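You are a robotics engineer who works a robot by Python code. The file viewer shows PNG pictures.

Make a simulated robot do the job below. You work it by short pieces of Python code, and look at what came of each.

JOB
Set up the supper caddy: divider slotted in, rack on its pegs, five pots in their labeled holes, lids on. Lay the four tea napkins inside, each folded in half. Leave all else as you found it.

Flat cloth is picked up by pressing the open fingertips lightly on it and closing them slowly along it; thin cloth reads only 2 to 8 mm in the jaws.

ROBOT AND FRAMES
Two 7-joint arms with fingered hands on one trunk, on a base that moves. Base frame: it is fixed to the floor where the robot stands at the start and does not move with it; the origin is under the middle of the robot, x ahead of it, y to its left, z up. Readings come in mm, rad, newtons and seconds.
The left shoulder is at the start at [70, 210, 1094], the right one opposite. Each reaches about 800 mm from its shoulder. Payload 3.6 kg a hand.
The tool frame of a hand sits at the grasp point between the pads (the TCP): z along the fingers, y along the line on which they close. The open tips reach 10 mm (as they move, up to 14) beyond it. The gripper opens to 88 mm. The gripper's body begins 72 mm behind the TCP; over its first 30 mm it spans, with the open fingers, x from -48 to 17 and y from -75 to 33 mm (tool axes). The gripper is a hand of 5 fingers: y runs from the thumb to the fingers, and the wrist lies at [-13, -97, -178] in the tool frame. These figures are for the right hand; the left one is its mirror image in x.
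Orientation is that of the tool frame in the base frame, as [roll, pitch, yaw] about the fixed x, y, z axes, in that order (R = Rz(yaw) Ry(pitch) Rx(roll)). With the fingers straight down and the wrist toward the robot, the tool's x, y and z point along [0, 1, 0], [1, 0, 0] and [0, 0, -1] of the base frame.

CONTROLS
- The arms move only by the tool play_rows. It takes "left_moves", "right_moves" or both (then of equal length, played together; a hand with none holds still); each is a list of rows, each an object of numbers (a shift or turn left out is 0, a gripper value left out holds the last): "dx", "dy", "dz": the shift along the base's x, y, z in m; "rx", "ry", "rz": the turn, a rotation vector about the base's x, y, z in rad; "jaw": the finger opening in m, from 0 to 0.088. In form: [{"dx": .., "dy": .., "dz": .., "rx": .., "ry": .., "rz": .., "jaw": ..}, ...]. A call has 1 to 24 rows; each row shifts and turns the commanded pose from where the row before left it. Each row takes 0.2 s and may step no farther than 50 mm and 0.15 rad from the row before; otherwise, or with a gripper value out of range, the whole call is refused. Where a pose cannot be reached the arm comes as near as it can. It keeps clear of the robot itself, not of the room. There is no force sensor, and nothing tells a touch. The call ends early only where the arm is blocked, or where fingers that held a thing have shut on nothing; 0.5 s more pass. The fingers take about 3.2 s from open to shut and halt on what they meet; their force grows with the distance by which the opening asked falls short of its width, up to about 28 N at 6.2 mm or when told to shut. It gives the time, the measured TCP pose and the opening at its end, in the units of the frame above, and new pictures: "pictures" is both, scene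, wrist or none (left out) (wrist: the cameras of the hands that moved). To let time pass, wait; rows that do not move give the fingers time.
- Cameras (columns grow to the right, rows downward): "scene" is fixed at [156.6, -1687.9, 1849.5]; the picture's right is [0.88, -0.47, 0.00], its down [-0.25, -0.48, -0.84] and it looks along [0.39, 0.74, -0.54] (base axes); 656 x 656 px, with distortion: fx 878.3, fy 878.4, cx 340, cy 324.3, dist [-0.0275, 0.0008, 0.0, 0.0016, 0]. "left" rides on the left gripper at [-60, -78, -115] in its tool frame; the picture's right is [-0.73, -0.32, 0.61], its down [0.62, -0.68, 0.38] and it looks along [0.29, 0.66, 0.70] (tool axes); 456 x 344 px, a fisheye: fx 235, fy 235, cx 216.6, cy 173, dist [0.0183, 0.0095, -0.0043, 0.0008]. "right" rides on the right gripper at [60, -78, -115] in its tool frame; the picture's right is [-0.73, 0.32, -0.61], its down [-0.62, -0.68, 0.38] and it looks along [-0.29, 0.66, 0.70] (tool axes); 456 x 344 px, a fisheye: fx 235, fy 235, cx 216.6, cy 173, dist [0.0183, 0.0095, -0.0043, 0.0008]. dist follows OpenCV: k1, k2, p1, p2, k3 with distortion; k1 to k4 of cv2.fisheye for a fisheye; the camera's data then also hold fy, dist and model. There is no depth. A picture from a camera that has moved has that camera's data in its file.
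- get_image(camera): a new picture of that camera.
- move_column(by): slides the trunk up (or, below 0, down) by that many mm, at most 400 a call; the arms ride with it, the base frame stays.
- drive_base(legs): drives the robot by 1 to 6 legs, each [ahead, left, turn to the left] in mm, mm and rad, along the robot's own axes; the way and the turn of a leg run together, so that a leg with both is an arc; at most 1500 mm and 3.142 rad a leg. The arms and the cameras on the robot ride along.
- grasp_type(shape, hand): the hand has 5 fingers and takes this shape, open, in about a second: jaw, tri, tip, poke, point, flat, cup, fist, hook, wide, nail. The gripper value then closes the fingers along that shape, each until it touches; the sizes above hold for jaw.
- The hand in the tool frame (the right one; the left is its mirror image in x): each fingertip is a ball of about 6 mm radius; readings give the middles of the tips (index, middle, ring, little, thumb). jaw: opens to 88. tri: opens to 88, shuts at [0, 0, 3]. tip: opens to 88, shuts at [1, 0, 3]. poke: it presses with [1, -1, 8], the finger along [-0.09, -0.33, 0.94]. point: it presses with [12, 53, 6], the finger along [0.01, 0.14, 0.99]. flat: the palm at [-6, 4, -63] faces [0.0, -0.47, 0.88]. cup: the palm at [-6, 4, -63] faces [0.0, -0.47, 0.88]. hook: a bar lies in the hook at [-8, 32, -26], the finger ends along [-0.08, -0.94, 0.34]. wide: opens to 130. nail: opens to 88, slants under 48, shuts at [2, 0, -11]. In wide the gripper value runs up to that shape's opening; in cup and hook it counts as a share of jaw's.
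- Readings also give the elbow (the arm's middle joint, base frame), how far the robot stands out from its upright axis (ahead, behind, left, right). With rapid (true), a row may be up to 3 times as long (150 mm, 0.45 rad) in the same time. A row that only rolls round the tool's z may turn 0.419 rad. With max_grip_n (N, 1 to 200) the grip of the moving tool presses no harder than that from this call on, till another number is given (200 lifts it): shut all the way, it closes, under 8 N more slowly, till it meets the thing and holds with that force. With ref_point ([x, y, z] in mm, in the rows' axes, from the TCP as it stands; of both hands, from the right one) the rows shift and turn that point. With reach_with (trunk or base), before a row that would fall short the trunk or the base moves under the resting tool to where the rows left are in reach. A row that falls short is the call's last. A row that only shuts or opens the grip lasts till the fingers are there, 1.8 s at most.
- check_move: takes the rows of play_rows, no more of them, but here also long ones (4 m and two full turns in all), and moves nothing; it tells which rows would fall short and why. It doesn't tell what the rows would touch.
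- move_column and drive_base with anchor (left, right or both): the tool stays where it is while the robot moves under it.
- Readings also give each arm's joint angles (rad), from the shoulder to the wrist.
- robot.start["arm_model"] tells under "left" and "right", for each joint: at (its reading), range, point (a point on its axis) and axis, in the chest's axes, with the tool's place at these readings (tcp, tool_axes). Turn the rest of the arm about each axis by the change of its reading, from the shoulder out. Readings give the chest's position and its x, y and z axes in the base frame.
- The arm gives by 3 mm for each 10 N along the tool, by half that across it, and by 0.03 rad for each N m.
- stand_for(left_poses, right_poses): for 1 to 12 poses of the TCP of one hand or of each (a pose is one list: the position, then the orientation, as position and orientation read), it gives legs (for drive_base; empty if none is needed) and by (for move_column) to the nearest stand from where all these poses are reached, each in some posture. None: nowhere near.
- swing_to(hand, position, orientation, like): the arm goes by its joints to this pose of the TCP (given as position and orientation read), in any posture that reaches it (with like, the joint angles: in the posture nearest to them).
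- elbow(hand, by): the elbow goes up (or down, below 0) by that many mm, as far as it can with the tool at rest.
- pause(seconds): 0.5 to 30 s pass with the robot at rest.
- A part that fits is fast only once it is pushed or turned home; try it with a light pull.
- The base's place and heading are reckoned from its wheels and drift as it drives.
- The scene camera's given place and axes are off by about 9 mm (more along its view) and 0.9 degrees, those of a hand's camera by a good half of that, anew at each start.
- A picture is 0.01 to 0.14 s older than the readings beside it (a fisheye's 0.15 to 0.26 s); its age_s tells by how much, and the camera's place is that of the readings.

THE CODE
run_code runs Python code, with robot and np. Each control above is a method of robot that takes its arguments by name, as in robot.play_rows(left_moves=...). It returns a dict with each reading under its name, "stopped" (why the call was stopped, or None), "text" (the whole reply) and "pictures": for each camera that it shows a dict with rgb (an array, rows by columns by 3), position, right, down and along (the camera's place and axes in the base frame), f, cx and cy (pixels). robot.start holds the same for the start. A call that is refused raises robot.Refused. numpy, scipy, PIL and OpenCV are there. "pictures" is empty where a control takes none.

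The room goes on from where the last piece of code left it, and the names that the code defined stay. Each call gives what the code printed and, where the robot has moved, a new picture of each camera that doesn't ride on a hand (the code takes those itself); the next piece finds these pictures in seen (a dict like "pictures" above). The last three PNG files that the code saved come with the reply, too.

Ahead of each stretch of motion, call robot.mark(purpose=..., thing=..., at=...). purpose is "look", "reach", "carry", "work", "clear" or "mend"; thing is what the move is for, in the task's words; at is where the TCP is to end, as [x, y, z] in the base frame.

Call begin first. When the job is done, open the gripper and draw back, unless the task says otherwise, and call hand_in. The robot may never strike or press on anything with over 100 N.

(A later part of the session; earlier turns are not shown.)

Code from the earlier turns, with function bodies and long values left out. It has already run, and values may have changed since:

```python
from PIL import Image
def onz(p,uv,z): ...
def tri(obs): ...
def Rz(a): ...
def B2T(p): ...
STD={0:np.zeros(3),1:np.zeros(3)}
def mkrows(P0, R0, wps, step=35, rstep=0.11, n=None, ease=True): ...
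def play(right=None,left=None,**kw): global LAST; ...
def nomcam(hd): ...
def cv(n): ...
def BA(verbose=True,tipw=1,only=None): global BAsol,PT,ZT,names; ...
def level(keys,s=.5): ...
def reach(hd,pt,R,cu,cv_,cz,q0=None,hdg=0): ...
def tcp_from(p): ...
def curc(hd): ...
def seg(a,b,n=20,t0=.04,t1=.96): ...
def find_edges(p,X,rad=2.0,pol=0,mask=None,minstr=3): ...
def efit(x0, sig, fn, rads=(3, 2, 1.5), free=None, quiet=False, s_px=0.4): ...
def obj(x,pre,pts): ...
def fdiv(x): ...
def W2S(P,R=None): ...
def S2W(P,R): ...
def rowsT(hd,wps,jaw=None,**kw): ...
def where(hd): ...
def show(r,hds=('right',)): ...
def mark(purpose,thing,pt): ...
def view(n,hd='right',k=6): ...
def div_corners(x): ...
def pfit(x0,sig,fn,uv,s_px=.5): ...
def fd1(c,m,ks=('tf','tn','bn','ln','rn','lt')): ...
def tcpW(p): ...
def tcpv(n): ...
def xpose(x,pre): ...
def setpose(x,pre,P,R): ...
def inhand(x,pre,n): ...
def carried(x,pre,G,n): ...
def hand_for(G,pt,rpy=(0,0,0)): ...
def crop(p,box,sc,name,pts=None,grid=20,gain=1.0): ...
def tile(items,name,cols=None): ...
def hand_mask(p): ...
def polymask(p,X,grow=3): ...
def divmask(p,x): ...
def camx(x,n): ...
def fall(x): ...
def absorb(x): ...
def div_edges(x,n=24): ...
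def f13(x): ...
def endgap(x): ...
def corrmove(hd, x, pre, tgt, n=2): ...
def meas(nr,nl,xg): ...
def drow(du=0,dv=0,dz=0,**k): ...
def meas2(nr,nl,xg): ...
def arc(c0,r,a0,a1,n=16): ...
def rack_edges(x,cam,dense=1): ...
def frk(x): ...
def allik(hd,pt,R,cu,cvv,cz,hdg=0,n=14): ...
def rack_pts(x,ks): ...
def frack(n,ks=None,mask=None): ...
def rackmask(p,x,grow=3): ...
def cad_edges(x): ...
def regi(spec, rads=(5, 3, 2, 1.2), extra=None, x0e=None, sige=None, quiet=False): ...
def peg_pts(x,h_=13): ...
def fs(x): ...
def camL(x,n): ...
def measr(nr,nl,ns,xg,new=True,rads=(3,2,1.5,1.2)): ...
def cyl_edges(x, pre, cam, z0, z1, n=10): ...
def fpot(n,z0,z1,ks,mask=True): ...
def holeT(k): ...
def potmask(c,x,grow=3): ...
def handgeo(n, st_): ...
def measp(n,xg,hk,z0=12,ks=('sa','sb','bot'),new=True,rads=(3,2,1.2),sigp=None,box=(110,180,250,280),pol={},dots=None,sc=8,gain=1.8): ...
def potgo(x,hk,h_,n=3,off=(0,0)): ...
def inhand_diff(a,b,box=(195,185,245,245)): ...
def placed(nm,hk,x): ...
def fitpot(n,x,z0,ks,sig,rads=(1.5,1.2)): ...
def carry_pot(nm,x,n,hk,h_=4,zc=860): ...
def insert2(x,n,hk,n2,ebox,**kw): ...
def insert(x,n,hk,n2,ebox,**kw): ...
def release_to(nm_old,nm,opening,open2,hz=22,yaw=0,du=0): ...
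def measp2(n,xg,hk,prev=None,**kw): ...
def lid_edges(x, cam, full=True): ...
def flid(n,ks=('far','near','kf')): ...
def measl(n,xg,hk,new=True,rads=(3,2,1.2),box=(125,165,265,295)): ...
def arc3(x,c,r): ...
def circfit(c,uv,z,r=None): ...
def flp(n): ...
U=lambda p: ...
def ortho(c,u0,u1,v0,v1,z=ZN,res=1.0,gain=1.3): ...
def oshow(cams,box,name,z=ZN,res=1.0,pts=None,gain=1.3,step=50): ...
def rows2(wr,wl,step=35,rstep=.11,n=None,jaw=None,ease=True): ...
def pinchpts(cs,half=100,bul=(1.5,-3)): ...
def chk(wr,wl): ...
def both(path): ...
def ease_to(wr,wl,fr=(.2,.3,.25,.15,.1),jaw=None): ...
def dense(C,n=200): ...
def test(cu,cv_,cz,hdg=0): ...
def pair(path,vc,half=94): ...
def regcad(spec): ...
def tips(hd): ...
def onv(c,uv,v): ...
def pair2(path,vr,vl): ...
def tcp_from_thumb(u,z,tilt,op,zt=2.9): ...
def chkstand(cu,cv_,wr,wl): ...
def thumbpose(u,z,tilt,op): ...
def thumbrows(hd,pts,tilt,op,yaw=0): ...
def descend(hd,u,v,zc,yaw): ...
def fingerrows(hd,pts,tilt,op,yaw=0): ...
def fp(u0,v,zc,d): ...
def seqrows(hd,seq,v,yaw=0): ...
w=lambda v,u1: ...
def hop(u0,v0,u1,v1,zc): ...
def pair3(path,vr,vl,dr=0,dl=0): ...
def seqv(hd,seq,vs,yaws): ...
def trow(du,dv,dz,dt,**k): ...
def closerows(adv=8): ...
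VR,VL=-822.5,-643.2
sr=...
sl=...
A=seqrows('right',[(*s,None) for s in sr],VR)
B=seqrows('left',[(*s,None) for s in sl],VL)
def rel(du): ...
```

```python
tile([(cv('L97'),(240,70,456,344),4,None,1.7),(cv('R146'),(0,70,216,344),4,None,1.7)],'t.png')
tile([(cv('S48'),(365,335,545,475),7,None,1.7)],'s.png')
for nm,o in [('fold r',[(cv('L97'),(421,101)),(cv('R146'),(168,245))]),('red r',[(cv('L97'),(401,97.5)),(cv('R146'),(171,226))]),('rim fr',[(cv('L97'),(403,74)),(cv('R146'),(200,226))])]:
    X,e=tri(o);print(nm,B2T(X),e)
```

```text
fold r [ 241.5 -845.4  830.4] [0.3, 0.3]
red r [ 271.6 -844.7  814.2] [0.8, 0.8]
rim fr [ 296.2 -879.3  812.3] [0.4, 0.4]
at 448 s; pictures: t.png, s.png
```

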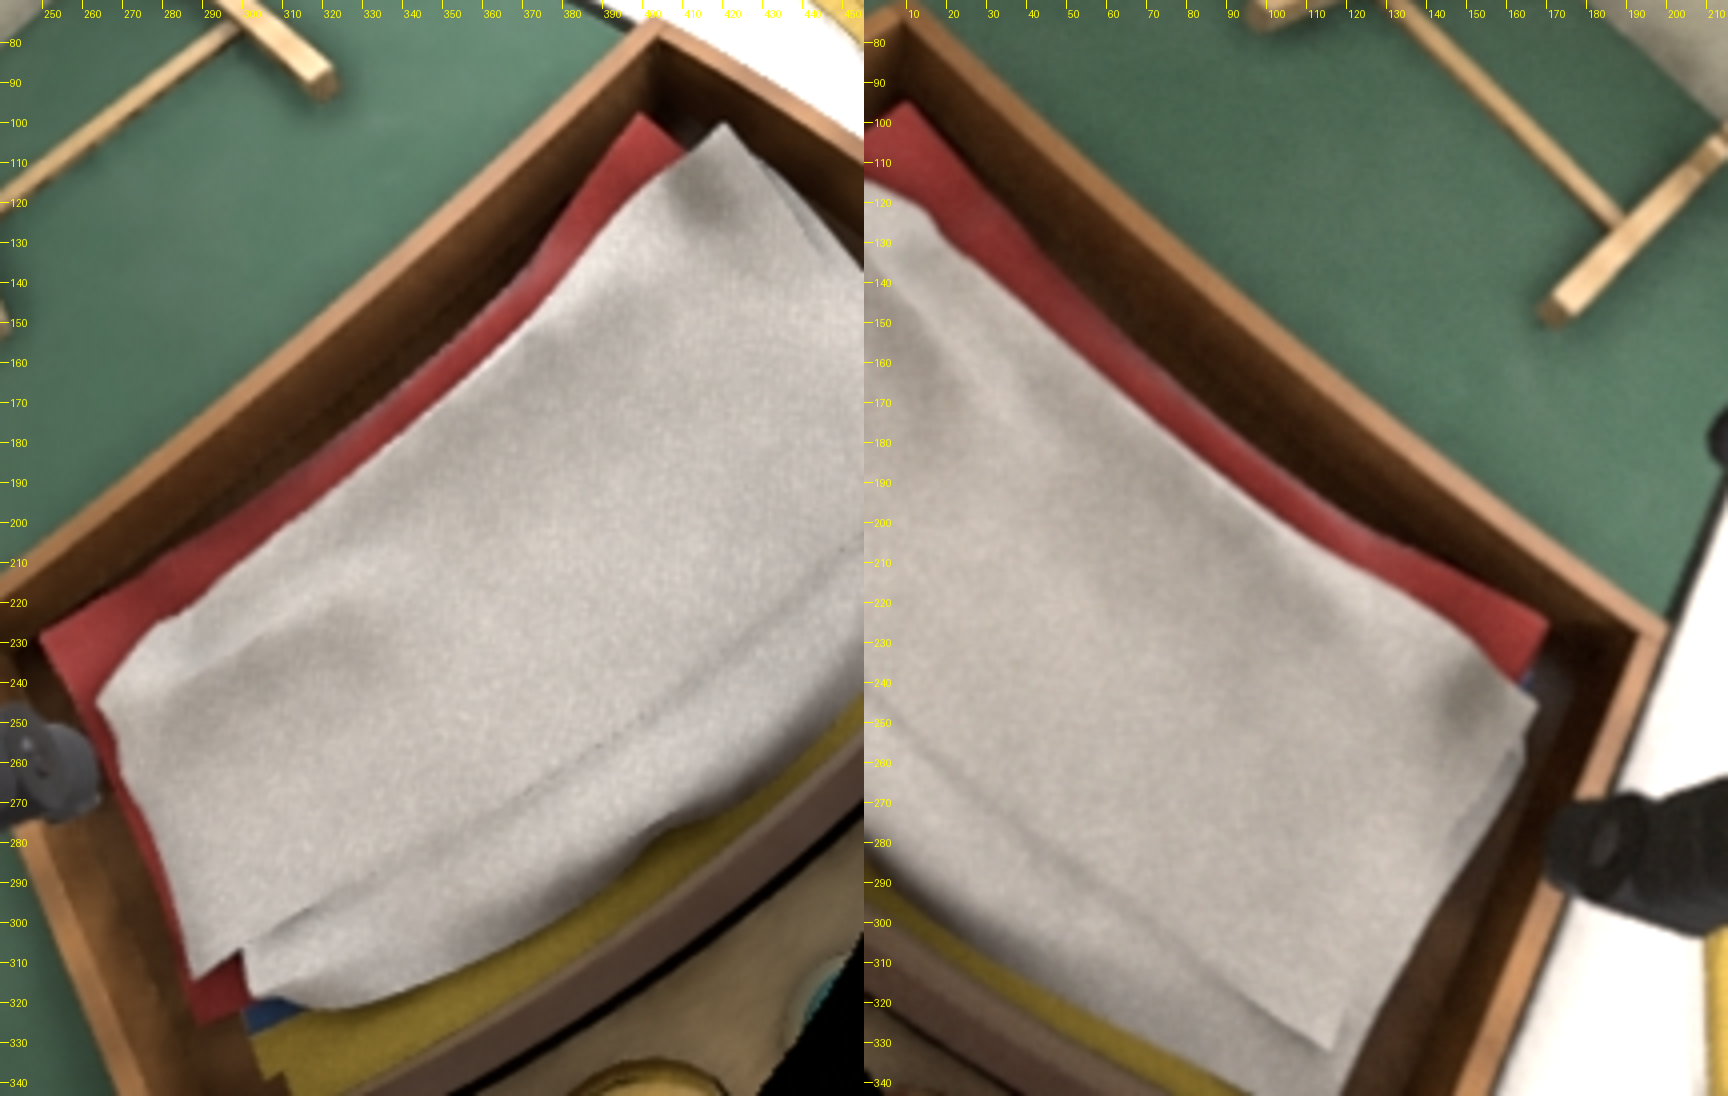

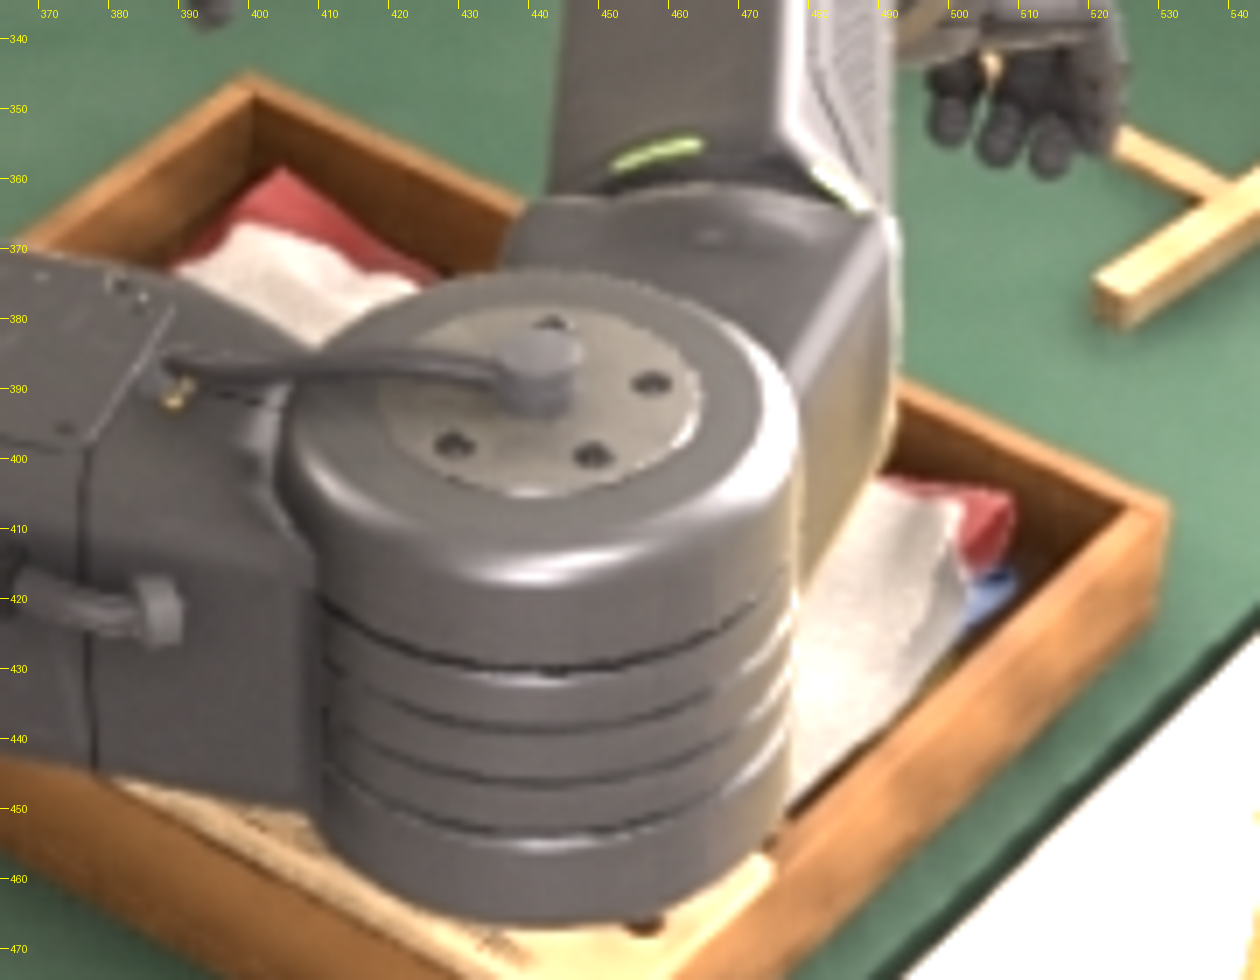

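```python
for nm,o in [('fold l',[(cv('L97'),(263.5,245)),(cv('S48'),(398,366.5))]),('red l',[(cv('L97'),(249.5,228)),(cv('S48'),(405,358.5))]),('fold r',[(cv('R146'),(168,245)),(cv('S48'),(501,406.5))]),('red r',[(cv('R146'),(171,226)),(cv('S48'),(509,405))]),('rim fr',[(cv('R146'),(200,226)),(cv('S48'),(531.5,406))]),('rim fl',[(cv('L97'),(224,227)),(cv('S48'),(400,344.5))])]:
    X,e=tri(o);print(nm,B2T(X),e)
# fold silhouette: scene ray vs. left-hand silhouette
sil=np.array([(278,225),(286,222),(300,209),(320,193),(340,176),(360,158),(380,139)],float)
for sp in [(408,368),(415,373.5),(423,375.5)]:
    best=[]
    for z in np.arange(810,845,1.):
        q=B2T(onz(cv('S48'),sp,z))+np.array([2,4,0]);S_=np.array([B2T(onz(cv('L97'),tuple(s),z)) for s in sil])
        best.append((abs(np.interp(-q[1],-S_[:,1],S_[:,0])-q[0]),z,q.round(0)))
    print(sp,min(best,key=lambda b:b[0]))
for nm,c,p in [('top nl','L97',(287.5,314.5)),('bot nl','L97',(302,318)),('top nr','R146',(117,333))]:
    print(nm,[B2T(onz(cv(c),p,z)).round(0) for z in (808,815)])
```

```text
fold l [ 245.1 -606.   799.8] [1.6, 1.6]
red l [ 278.3 -597.8  796.9] [2.0, 2.0]
fold r [ 242.1 -846.1  827.3] [0.6, 0.6]
red r [ 272.4 -845.7  811.4] [0.1, 0.1]
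rim fr [ 296.1 -879.4  812.2] [0.2, 0.2]
rim fl [ 292.6 -572.6  812.7] [2.7, 2.7]
(408, 368) (np.float64(4.369296204345858), np.float64(810.0), array([ 246., -629.,  810.]))
(415, 373.5) (np.float64(7.7138278057937555), np.float64(810.0), array([ 240., -650.,  810.]))
(423, 375.5) (np.float64(4.759102293543776), np.float64(810.0), array([ 245., -666.,  810.]))
top nl [array([ 156., -600.,  808.]), array([ 156., -602.,  815.])]
bot nl [array([ 146., -612.,  808.]), array([ 146., -615.,  815.])]
top nr [array([ 142., -845.,  808.]), array([ 142., -843.,  815.])]
at 448 s; pictures: none, as the robot has not moved
```

```python
mark('clear','supper caddy',[88,-623,937])
LAST=robot.drive_base(legs=[[-130,200,0]]); STD[11]=STD[10].copy(); SN=11
print(LAST['stopped'], where('right'), where('left'), LAST['right_grip_width'], LAST['left_grip_width'])
view('S49','scene',16);view('R147','right',10);view('L98','left',10)
tile([(cv('S49'),(300,325,545,510),6,None,1.5)],'s.png')
tile([(cv('L98'),(0,0,456,344),2),(cv('R147'),(0,0,456,344),2)],'t.png')
a=robot.start['pictures']['scene']['rgb'];b=np.clip(cv('S49')['rgb'],0,255).astype('uint8')
Image.fromarray(np.hstack([a,b])).resize((1968,984),Image.LANCZOS).save('cmp.png')
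```

```text
None (array([  91.7, -626. ,  935.9]), array([ 0.1, -3.8,  0.4])) (array([  85.5, -446. ,  940.5]), array([ 0. , -3.9,  0.2])) 61.1 60.5
at 450 s; pictures: scene, s.png, t.png, cmp.png
```

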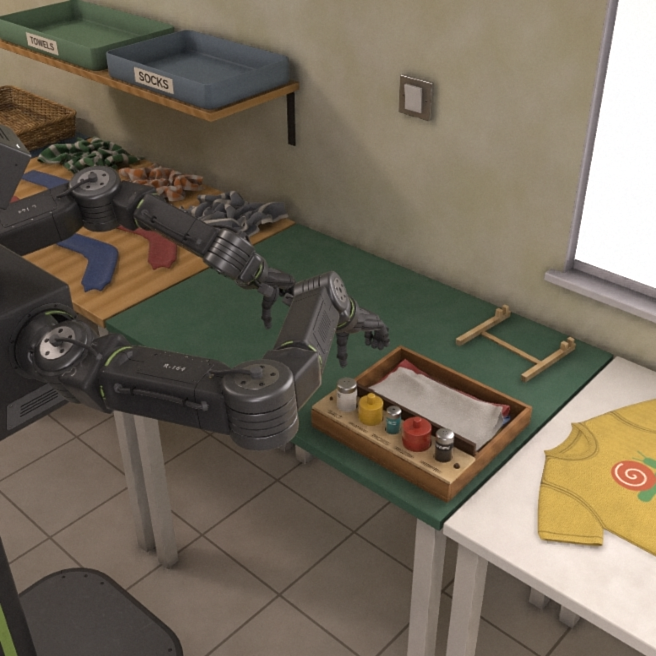

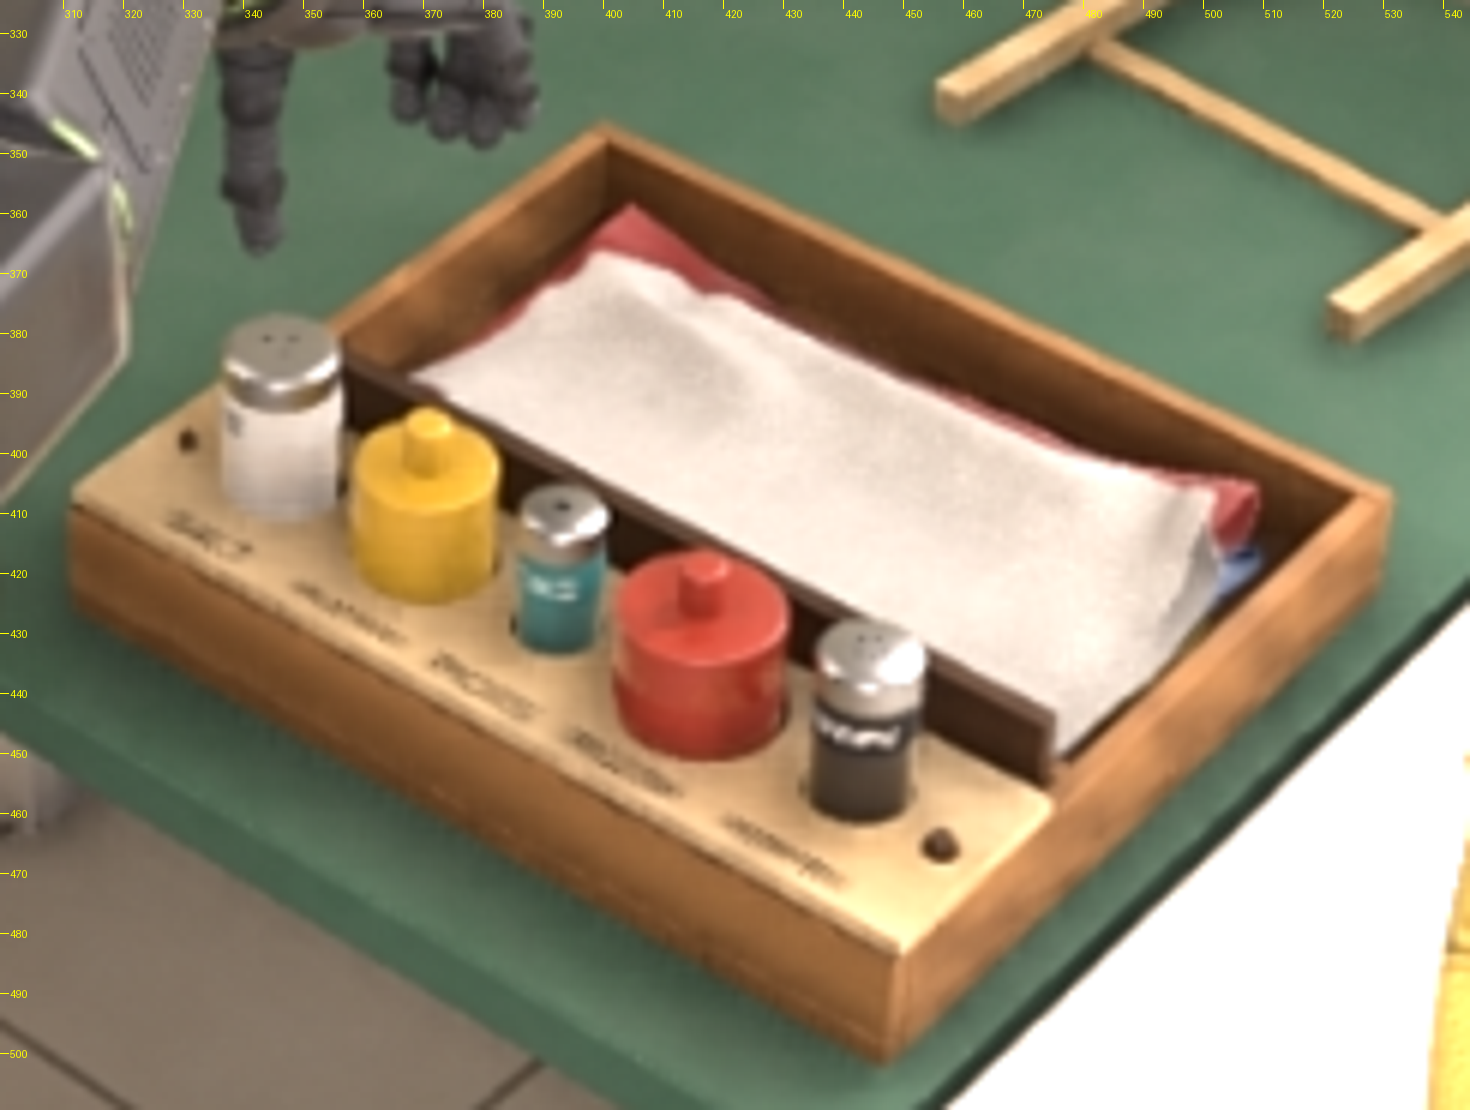

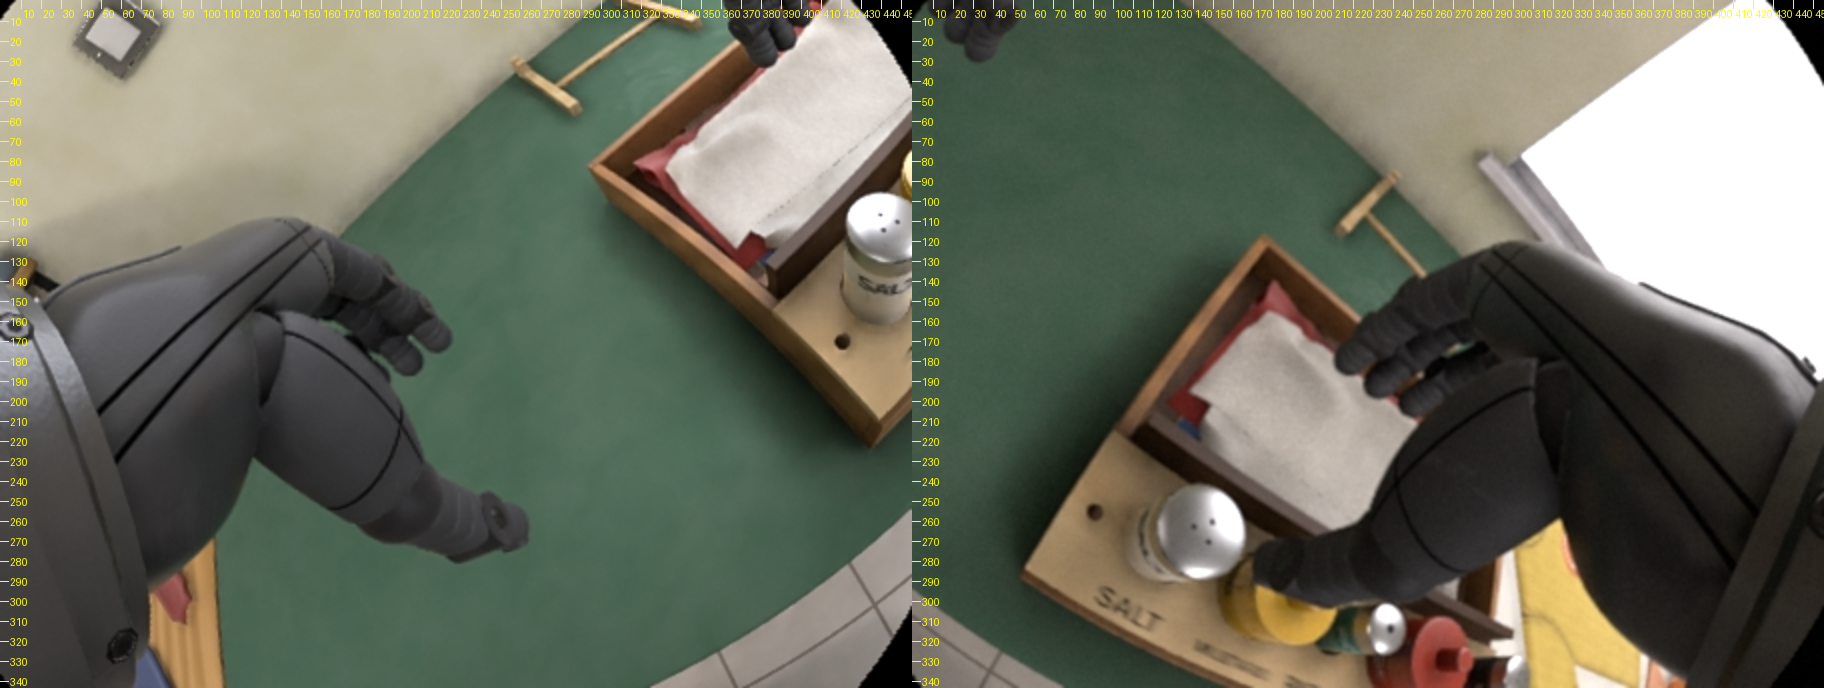

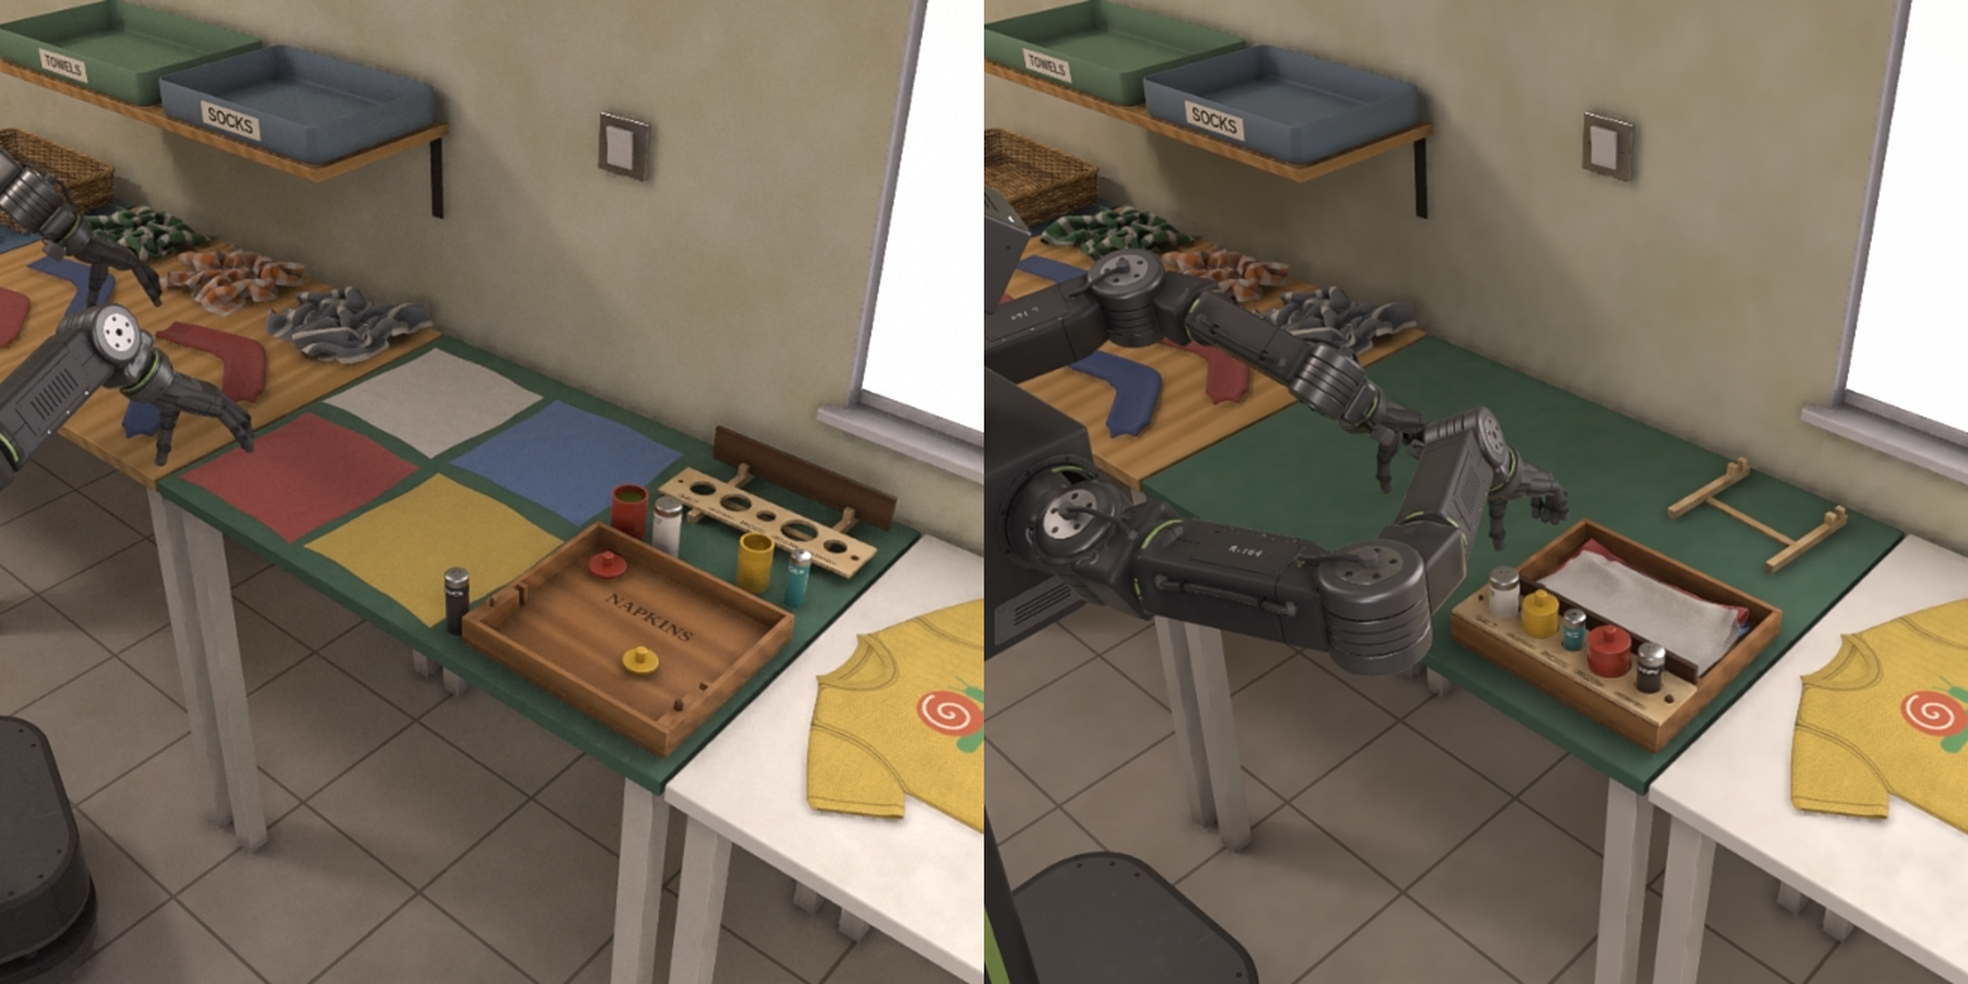

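Request:
hand_in()

```text
Handed in.
```

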